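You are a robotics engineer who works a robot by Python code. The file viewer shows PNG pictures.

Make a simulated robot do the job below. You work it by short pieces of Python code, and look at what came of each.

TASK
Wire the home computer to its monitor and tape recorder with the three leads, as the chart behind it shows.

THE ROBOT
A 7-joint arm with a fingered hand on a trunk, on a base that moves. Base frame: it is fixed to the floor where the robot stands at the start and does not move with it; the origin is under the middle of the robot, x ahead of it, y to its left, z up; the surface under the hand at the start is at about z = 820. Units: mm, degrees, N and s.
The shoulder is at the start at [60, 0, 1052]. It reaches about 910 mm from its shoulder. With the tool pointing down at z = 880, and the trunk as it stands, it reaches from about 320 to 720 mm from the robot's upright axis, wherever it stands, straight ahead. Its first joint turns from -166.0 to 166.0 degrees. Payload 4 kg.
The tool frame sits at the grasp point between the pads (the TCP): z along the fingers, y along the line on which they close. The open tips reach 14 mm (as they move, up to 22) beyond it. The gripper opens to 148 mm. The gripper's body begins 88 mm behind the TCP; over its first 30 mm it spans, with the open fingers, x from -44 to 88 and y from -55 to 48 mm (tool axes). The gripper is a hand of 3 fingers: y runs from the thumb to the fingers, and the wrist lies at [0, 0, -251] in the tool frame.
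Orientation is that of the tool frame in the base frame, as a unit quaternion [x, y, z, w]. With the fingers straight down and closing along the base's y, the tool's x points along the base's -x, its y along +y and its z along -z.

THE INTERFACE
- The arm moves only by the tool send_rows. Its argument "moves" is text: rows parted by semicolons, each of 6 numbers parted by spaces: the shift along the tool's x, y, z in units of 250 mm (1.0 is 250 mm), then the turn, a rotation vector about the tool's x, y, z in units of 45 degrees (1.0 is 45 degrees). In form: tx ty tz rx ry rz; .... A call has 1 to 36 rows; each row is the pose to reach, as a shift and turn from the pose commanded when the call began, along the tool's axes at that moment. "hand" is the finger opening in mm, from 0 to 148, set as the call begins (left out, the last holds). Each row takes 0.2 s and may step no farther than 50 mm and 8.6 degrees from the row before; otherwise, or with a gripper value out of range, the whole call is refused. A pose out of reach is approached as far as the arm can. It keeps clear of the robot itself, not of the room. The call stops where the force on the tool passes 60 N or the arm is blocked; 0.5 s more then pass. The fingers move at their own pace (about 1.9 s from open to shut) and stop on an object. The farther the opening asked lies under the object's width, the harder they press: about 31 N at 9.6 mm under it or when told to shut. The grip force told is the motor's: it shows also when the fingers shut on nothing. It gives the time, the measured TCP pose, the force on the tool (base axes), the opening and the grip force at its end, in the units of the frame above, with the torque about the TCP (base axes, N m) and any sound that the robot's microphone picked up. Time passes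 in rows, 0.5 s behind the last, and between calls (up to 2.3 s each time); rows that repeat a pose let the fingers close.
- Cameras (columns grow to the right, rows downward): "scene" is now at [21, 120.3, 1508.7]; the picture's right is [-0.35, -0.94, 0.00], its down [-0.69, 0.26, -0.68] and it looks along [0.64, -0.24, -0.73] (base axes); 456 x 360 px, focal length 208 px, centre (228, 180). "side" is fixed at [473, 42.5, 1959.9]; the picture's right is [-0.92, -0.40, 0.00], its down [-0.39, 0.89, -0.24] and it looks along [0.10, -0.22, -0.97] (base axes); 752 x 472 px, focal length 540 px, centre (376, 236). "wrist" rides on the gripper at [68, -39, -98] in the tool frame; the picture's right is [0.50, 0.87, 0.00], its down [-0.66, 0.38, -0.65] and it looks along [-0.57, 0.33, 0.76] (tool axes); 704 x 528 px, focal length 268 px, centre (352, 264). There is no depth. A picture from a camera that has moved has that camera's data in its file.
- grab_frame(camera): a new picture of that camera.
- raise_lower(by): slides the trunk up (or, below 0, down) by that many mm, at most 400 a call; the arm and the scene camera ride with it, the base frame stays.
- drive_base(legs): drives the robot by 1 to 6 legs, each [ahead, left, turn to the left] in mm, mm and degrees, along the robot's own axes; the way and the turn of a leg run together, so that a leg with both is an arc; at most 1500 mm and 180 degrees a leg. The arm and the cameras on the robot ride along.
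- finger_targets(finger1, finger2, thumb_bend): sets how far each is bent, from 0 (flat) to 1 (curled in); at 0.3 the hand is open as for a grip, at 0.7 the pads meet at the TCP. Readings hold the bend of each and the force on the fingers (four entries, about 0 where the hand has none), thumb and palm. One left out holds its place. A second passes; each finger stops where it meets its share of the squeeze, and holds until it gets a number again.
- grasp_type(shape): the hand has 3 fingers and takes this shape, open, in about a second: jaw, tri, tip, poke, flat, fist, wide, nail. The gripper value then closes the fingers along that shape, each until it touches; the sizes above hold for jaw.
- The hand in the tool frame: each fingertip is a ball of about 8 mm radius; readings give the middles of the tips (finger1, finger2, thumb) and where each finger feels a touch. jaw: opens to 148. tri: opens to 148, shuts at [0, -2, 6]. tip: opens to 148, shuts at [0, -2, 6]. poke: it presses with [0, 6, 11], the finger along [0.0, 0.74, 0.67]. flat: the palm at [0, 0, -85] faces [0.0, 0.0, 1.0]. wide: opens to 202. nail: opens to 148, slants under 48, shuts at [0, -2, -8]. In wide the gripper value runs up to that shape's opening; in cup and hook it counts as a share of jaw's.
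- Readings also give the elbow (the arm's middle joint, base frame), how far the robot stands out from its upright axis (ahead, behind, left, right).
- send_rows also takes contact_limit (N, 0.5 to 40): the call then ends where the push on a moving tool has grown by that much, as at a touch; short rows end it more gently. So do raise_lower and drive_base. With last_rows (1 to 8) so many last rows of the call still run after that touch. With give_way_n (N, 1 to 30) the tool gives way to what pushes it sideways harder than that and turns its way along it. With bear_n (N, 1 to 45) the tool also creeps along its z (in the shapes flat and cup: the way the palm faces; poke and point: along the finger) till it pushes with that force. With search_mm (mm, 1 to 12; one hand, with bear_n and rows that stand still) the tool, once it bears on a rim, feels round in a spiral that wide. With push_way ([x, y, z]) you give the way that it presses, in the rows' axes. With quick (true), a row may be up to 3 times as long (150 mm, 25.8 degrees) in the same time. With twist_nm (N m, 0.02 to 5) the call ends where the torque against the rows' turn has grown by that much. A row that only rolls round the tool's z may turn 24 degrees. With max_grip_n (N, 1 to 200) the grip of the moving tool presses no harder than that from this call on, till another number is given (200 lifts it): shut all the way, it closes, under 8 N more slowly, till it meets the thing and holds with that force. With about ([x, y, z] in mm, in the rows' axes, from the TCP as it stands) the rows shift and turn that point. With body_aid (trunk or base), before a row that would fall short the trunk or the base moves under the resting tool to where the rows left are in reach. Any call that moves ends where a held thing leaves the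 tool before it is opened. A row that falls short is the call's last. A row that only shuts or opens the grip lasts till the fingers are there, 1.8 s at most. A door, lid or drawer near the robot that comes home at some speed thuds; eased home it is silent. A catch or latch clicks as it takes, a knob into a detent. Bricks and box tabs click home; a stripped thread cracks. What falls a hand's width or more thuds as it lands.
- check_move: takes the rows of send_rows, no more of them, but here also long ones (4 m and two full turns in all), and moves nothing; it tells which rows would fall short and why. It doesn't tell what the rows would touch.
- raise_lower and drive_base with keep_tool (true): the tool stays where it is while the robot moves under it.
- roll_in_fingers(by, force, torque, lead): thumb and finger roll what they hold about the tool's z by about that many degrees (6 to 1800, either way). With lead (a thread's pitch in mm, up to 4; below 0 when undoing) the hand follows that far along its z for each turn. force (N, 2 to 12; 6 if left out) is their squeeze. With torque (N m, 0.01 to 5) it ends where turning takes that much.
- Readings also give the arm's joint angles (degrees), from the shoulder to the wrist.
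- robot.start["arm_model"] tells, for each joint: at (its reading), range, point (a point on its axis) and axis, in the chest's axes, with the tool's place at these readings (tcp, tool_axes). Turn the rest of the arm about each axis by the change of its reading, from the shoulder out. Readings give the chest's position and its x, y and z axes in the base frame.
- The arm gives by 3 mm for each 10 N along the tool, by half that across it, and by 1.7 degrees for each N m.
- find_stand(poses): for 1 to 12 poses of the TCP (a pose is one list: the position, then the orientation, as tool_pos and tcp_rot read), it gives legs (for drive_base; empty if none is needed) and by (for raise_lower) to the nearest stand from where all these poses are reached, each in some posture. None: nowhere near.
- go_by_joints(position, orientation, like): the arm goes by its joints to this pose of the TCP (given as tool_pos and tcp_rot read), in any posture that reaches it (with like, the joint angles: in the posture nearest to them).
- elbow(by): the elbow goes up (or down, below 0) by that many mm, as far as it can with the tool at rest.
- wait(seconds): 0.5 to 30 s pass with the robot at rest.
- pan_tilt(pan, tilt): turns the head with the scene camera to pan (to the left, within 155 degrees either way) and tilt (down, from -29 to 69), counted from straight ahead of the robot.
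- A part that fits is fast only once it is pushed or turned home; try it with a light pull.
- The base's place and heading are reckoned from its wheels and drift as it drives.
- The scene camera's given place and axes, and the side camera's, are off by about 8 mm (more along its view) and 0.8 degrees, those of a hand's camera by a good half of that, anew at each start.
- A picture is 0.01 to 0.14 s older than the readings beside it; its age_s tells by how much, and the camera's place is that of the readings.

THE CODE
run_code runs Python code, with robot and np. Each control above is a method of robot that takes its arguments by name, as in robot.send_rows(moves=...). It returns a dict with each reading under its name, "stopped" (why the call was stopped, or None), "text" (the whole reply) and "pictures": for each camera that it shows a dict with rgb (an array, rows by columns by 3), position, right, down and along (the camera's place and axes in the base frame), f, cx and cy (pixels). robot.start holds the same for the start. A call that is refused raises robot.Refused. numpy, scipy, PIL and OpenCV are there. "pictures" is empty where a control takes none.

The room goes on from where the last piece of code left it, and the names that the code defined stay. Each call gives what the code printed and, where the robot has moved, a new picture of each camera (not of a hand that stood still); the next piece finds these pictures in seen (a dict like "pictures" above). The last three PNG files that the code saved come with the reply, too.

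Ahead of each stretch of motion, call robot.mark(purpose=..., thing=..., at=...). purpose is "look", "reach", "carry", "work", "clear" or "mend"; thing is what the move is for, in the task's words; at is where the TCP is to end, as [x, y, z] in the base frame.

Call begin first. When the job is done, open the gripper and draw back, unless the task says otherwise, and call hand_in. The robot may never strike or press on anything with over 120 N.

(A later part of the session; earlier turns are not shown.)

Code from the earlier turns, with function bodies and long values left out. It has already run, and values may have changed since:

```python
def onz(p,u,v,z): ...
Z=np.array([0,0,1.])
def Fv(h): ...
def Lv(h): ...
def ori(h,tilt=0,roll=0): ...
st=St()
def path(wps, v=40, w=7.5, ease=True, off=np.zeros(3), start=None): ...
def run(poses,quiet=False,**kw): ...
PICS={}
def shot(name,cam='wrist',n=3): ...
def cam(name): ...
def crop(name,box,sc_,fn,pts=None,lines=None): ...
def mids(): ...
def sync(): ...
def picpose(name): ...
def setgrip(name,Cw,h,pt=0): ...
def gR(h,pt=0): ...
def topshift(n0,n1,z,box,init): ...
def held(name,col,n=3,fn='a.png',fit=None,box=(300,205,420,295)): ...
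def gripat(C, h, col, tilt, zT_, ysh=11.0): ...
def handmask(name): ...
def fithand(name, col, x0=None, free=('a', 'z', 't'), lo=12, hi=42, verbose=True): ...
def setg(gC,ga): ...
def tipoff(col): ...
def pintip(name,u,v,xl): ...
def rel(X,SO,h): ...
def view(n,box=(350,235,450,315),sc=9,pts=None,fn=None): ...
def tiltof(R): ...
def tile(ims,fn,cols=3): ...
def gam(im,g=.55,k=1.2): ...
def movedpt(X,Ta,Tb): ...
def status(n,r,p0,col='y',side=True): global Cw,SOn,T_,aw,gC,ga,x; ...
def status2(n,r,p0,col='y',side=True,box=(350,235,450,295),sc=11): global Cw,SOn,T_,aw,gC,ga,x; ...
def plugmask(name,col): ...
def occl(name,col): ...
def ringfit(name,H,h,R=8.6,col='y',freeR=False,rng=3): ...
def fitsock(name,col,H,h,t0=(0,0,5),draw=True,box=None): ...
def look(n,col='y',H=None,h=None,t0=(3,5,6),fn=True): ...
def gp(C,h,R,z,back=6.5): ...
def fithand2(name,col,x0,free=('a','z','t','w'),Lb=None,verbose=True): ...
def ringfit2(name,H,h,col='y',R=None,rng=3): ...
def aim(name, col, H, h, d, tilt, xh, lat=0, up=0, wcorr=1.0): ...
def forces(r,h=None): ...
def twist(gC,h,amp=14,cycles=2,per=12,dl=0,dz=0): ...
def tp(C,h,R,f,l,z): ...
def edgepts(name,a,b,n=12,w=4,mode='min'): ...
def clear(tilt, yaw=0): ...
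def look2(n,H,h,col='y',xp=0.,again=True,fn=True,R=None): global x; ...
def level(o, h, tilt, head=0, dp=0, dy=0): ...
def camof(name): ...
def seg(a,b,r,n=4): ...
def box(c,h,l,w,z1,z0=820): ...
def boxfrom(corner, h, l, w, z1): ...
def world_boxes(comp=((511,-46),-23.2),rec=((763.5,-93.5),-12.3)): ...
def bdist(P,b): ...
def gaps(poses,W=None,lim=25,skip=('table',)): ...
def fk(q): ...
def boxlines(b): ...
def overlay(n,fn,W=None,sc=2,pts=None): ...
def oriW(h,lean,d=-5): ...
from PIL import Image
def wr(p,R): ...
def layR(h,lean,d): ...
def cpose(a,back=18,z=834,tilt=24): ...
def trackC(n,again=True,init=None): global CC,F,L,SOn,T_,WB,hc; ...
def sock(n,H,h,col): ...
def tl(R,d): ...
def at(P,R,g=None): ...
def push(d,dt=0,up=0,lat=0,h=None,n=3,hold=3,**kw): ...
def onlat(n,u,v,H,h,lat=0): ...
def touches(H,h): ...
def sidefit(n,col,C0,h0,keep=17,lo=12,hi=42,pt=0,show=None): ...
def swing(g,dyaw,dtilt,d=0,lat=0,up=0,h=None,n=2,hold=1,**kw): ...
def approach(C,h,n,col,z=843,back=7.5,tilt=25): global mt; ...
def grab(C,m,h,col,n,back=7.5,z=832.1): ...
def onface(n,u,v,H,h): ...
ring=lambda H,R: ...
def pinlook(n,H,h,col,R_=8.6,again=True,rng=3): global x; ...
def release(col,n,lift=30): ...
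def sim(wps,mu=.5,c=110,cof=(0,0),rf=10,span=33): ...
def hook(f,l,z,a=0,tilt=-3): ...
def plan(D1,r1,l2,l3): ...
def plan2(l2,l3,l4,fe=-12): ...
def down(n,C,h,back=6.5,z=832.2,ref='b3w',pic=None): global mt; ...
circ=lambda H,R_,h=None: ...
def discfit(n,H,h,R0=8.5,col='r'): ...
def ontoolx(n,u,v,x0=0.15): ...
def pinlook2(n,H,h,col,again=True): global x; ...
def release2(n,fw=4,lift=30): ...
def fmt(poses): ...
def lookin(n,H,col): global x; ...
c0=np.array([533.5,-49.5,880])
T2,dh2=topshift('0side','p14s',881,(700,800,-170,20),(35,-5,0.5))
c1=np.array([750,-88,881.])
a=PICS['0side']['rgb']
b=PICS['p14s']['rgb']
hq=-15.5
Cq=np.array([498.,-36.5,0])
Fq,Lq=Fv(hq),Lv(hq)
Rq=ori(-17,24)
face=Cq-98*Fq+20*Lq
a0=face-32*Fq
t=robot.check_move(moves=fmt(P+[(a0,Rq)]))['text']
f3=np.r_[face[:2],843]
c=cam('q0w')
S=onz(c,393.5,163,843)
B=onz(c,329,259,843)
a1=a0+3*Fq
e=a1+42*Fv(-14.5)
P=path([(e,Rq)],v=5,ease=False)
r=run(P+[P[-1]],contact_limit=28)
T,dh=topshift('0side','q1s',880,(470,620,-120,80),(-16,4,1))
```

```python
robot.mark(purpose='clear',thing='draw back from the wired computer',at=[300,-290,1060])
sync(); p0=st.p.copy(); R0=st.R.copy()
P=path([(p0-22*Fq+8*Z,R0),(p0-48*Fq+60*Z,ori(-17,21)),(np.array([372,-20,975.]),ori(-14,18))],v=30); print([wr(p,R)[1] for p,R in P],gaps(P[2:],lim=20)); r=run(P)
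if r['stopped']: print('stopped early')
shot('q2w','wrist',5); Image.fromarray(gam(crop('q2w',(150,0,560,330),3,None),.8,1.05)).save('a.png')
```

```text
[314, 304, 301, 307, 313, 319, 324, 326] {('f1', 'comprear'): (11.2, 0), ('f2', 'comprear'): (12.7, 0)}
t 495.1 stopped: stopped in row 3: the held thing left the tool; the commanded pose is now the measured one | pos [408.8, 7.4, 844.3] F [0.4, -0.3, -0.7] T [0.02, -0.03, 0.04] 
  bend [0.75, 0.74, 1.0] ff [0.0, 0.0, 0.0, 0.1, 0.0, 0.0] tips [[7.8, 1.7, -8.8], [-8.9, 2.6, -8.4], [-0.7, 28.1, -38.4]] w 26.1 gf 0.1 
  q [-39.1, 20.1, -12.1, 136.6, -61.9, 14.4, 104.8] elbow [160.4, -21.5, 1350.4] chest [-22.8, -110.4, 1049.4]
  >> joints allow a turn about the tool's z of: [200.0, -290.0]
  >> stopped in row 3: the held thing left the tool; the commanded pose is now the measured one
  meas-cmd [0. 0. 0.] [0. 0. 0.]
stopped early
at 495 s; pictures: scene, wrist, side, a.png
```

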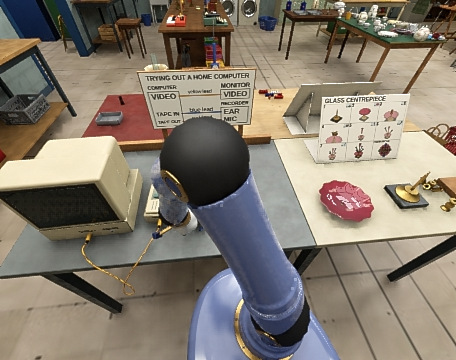

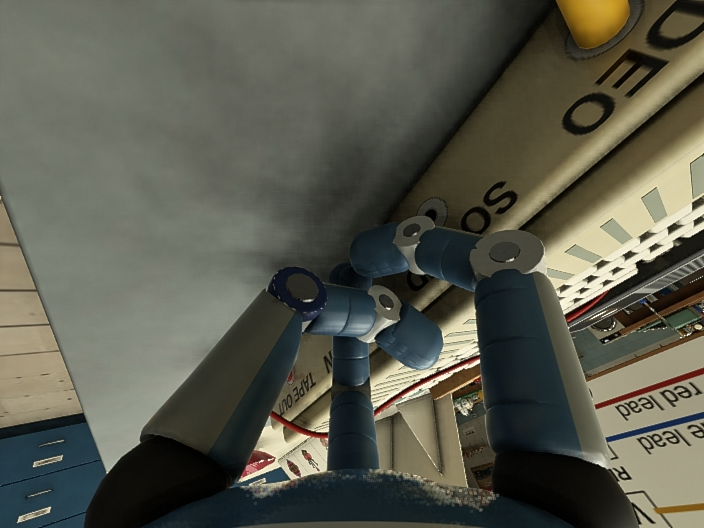

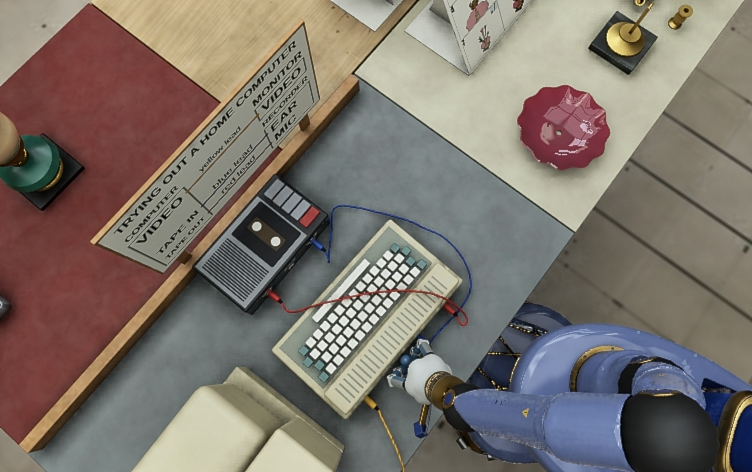

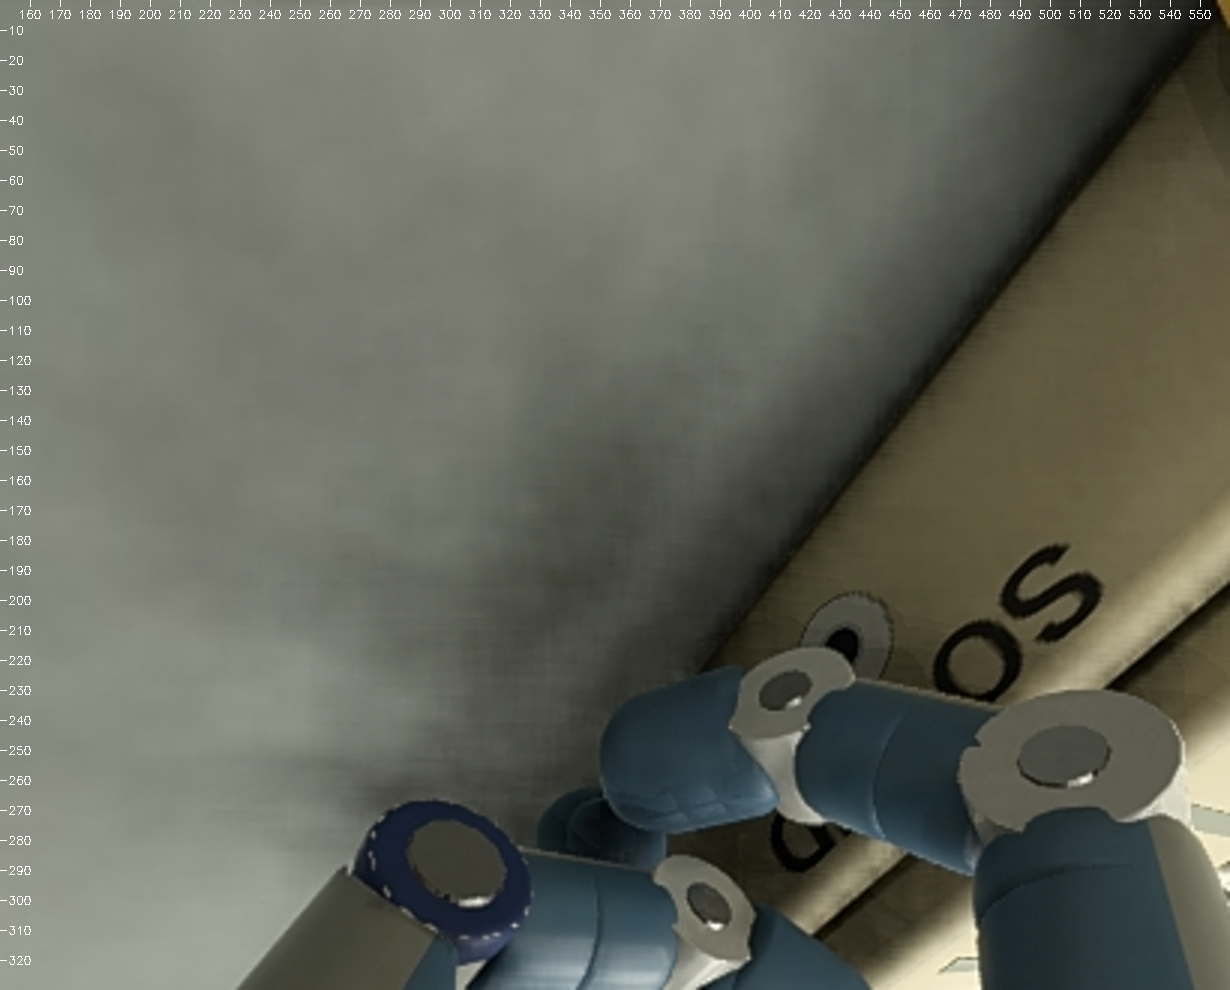

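```python
P=path([(p0-42*Fq+55*Z,ori(-17,21)),(np.array([372,-25,965.]),ori(-14,18))],v=32); r=run(P)
shot('q3w','wrist',5); Image.fromarray(gam(crop('q3w',(180,0,520,300),4,None),.8,1.05)).save('a.png')
Wf=[(np.array([362,-140,1030.]),ori(-14,8)),(np.array([300,-300,1070.]),ori(-14,0))]
Pf=path(Wf,v=40); print(len(Pf),[wr(p,R)[1] for p,R in Pf]); print(robot.check_move(moves=fmt(Pf))['text'])
```

```text
t 497.0 stopped: None | pos [371.7, -23.2, 965.9] F [0.2, -0.4, -0.5] T [0.01, -0.01, 0.0] 
  bend [0.75, 0.74, 1.0] ff [0.0, 0.0, 0.1, 0.0, 0.1, 0.0] tips [[7.8, 1.7, -8.8], [-8.9, 2.6, -8.4], [-0.1, 27.4, -37.8]] w 25.2 gf 0.1 
  q [-24.2, -4.7, -2.3, 135.8, -18.4, 35.1, 50.1] elbow [48.7, -105.6, 1388.7] chest [-22.3, -110.3, 1049.4]
  >> joints allow a turn about the tool's z of: [120.0, -220.0]
  meas-cmd [-0.3  1.8  0.9] [ 0.44 -0.33  0.09]
10 [323, 333, 348, 364, 377, 389, 400, 411, 419, 423]
every row is in reach
fingertips at the last pose, as now bent (base frame): [[303.0, -293.0, 1079.0], [299.0, -309.0, 1078.0], [326.0, -307.0, 1108.0]]
at 497 s; pictures: scene, wrist, side, a.png
```

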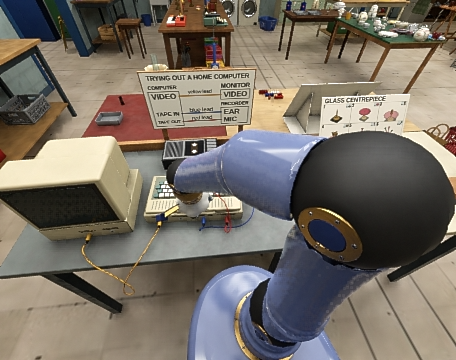

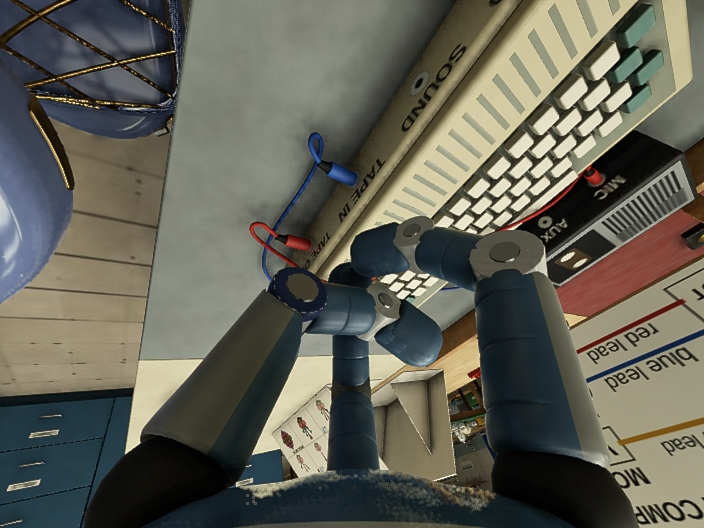

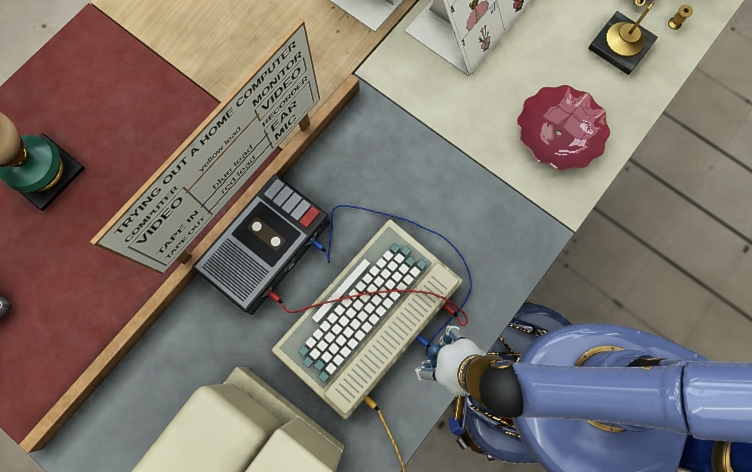

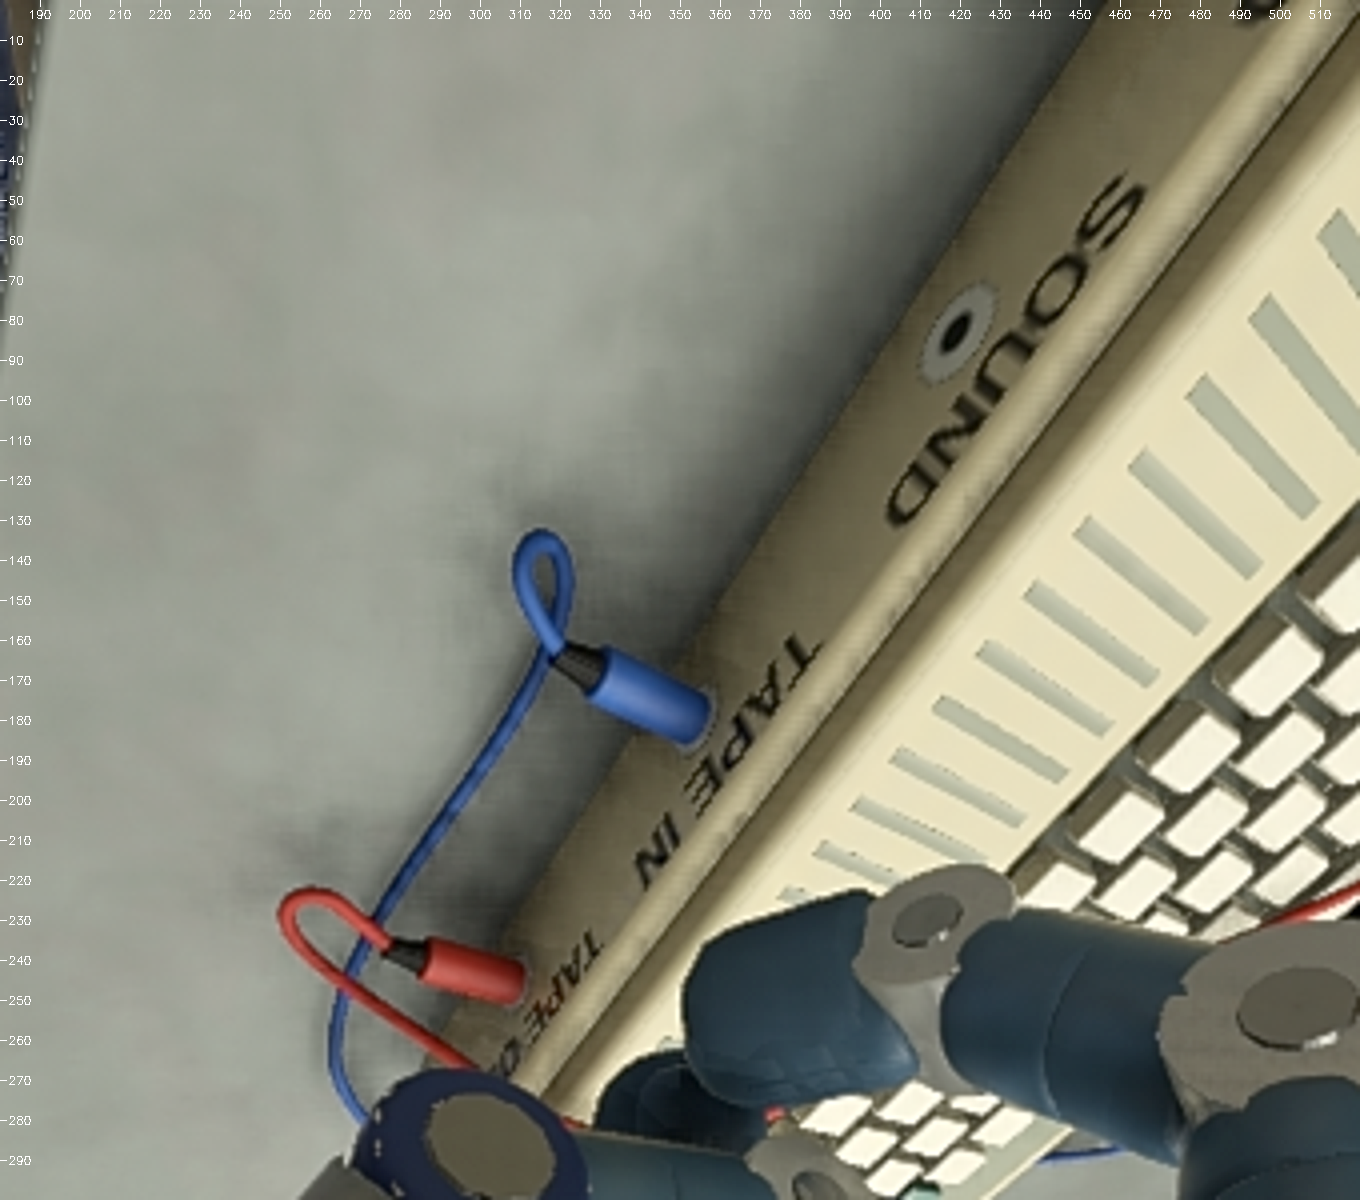

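```python
r=run(Pf+[Pf[-1]],hand=148)
s=shot('z0s','side',5); Image.fromarray(s['rgb'][150:472,170:520]).resize((1400,1288),Image.BICUBIC).save('s.png')
s=shot('z0c','scene',5); Image.fromarray(s['rgb'][60:310,0:300]).resize((1500,1250),Image.BICUBIC).save('c.png')
T,dh=topshift('0side','z0s',880,(470,620,-120,80),(-16,4,1)); print('computer',np.linalg.norm(T(c0)-c0),dh)
T2,dh2=topshift('0side','z0s',881,(700,800,-170,20),(35,-5,0.5)); print('recorder',np.linalg.norm(T2(c1)-c1),dh2)
print(r['text'])
```

```text
t 499.4 stopped: None | pos [299.1, -300.6, 1068.6] F [-0.3, 0.7, 0.0] T [-0.03, 0.0, 0.0] 
  bend [0.3, 0.3, 0.3] ff [0.0, 0.0, 0.0, 0.0, 0.0, 0.0] tips [[71.2, 40.4, 5.7], [-71.2, 41.5, 6.1], [0.6, -82.3, 6.3]] w 146.9 gf 0.0 
  q [-4.8, -7.1, -38.1, 114.2, -4.1, 71.2, -17.6] elbow [25.0, -131.9, 1388.4] chest [-22.4, -110.4, 1049.4]
  >> joints allow a turn about the tool's z of: [190.0, -210.0]
  meas-cmd [-0.9 -0.6 -1.4] [ 0.37 -0.29  0.03]
shift [-17.99   1.77   0.38] err 0.081
computer 17.872285583851948 0.38022512878628767
shift [37.06 -5.35 -0.37] err 0.02
recorder 37.3630304485852 -0.3734959856768054
t: 499.4
tool_pos: [299.1, -300.6, 1068.6]
tcp_rot: [0.788, 0.616, 0.004, -0.001]
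force: [-0.3, 0.7, 0.0]
torque: [-0.03, 0.0, 0.0]
gripper_width: 146.9
grasp_force: 0.0
shape: nail
bend: [0.3, 0.3, 0.3]
finger forces: [0.0, 0.0, 0.0, 0.0, 0.0, 0.0]
fingertips: [[71.2, 40.4, 5.7], [-71.2, 41.5, 6.1], [0.6, -82.3, 6.3]]
joint angles: [-4.8, -7.1, -38.1, 114.2, -4.1, 71.2, -17.6]
elbow: [25.0, -131.9, 1388.4]
joints allow a turn about the tool's z of: [190.0, -210.0]
trunk travel left (down, up): [-485.0, 105.0]
robot x, y, heading: [-22.6, -110.7, -0.1]
stands out: [389.0, 336.0, 314.0, 307.0]
chest position: [-22.4, -110.4, 1049.4]
chest axes: [[1.0, 0.0045, 0.0001], [-0.0045, 1.0, 0.0], [-0.0001, 0.0, 1.0]]
head pan, tilt: [-20.7, 47.2]
at 499 s; pictures: scene, wrist, side, s.png, c.png
```

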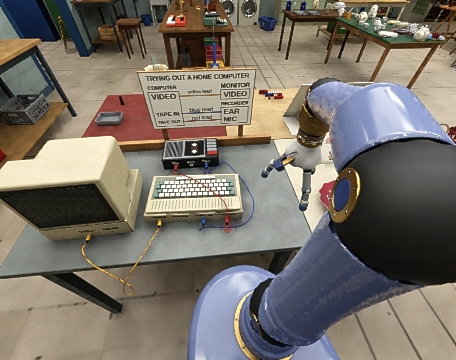

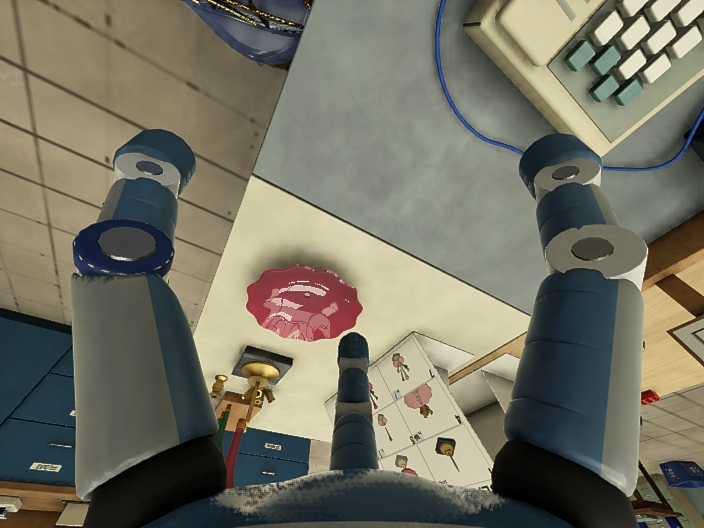

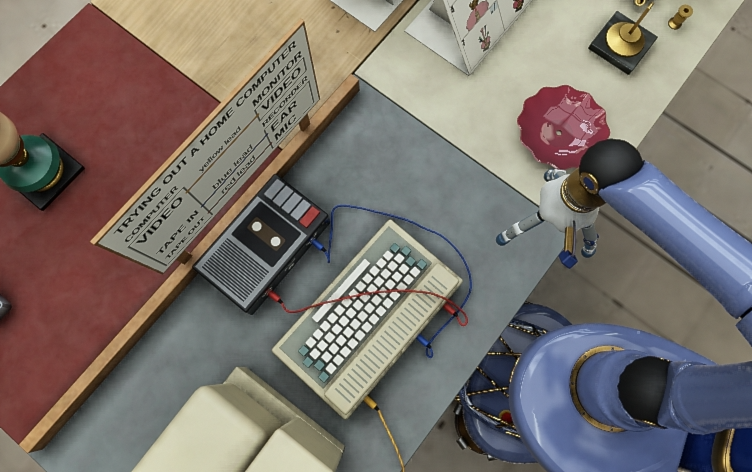

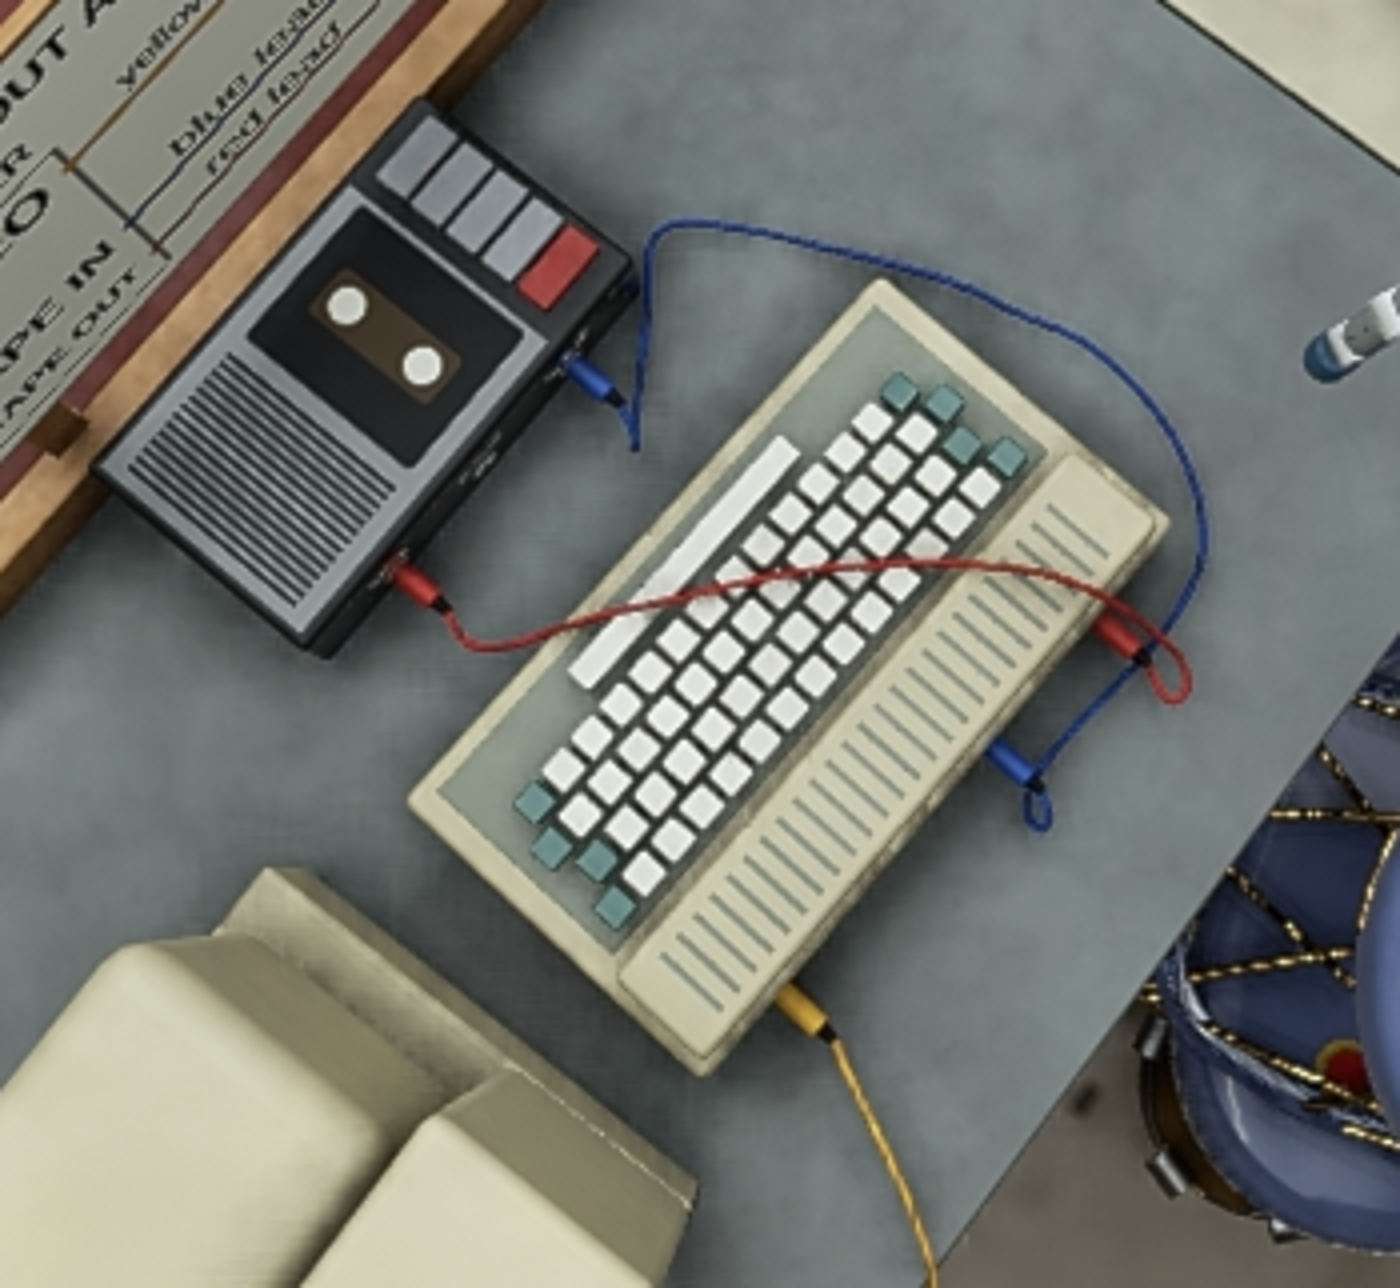

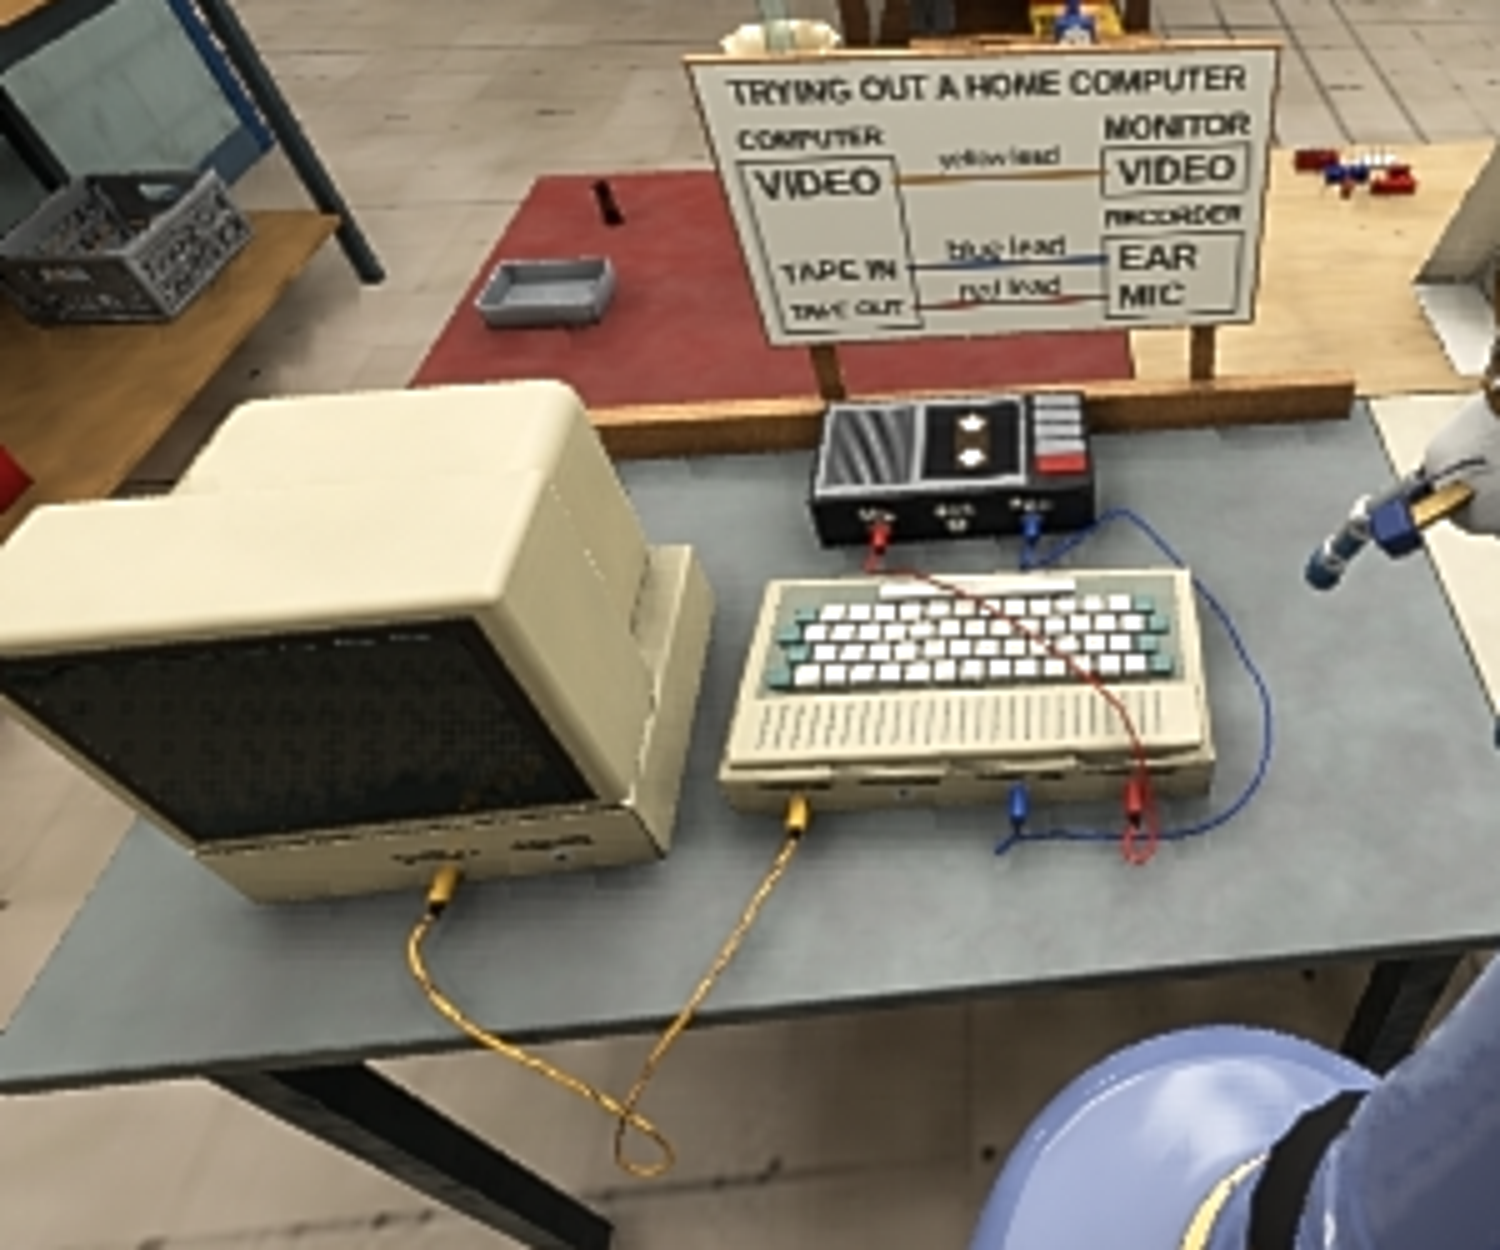

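```python
a=np.hstack([crop(n,(70,220,110,255),16,None) for n in ('n0c','z0c')])
b=np.hstack([crop(n,(260,230,340,310),8,None) for n in ('q0s' if 'q0s' in PICS else 'p14s','z0s')])
c_=gam(crop('q2w',(530,0,690,70),8,None),.7,1.1)
Image.fromarray(np.vstack([a,b,c_])).save('a.png')
```

```text
at 499 s; pictures: a.png
```

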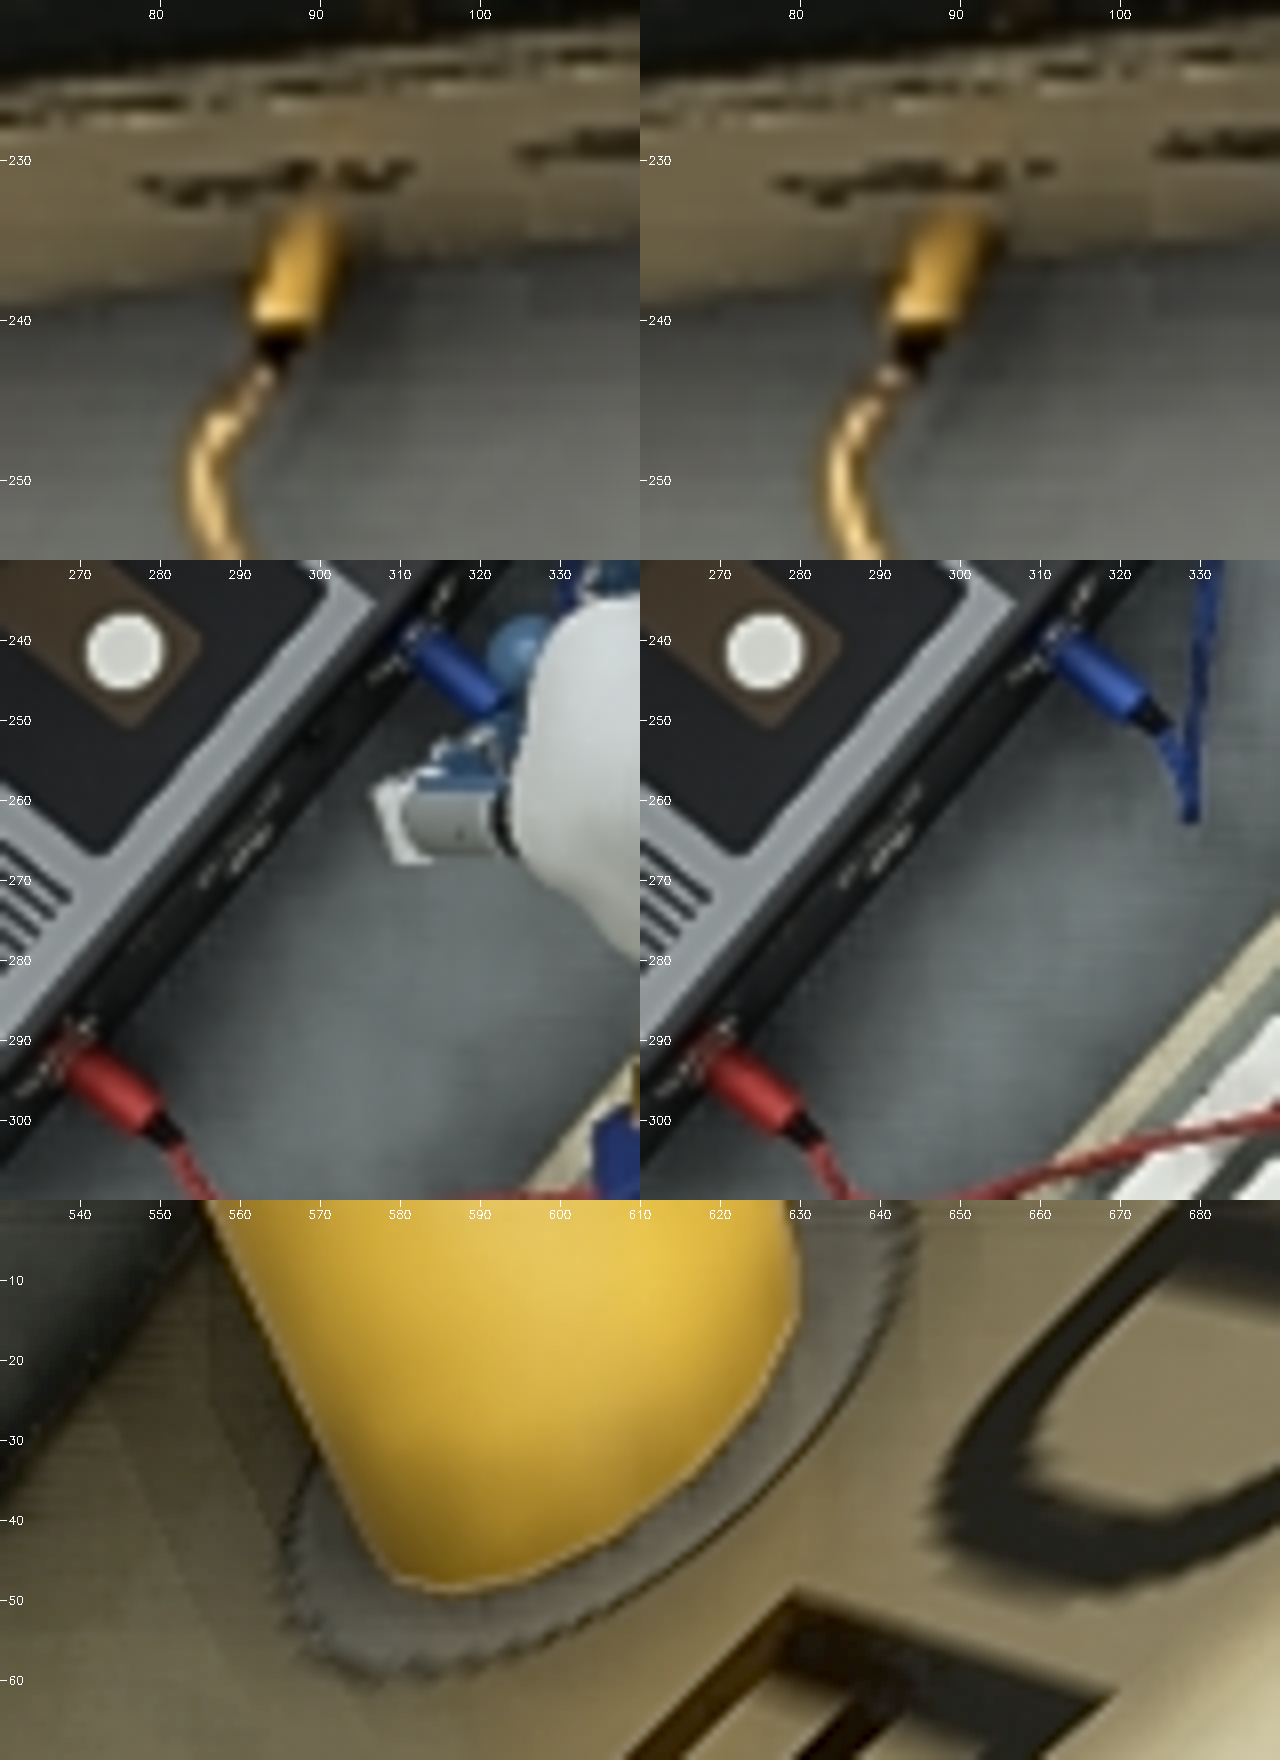

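Request:
hand_in()

```text
Handed in.
```

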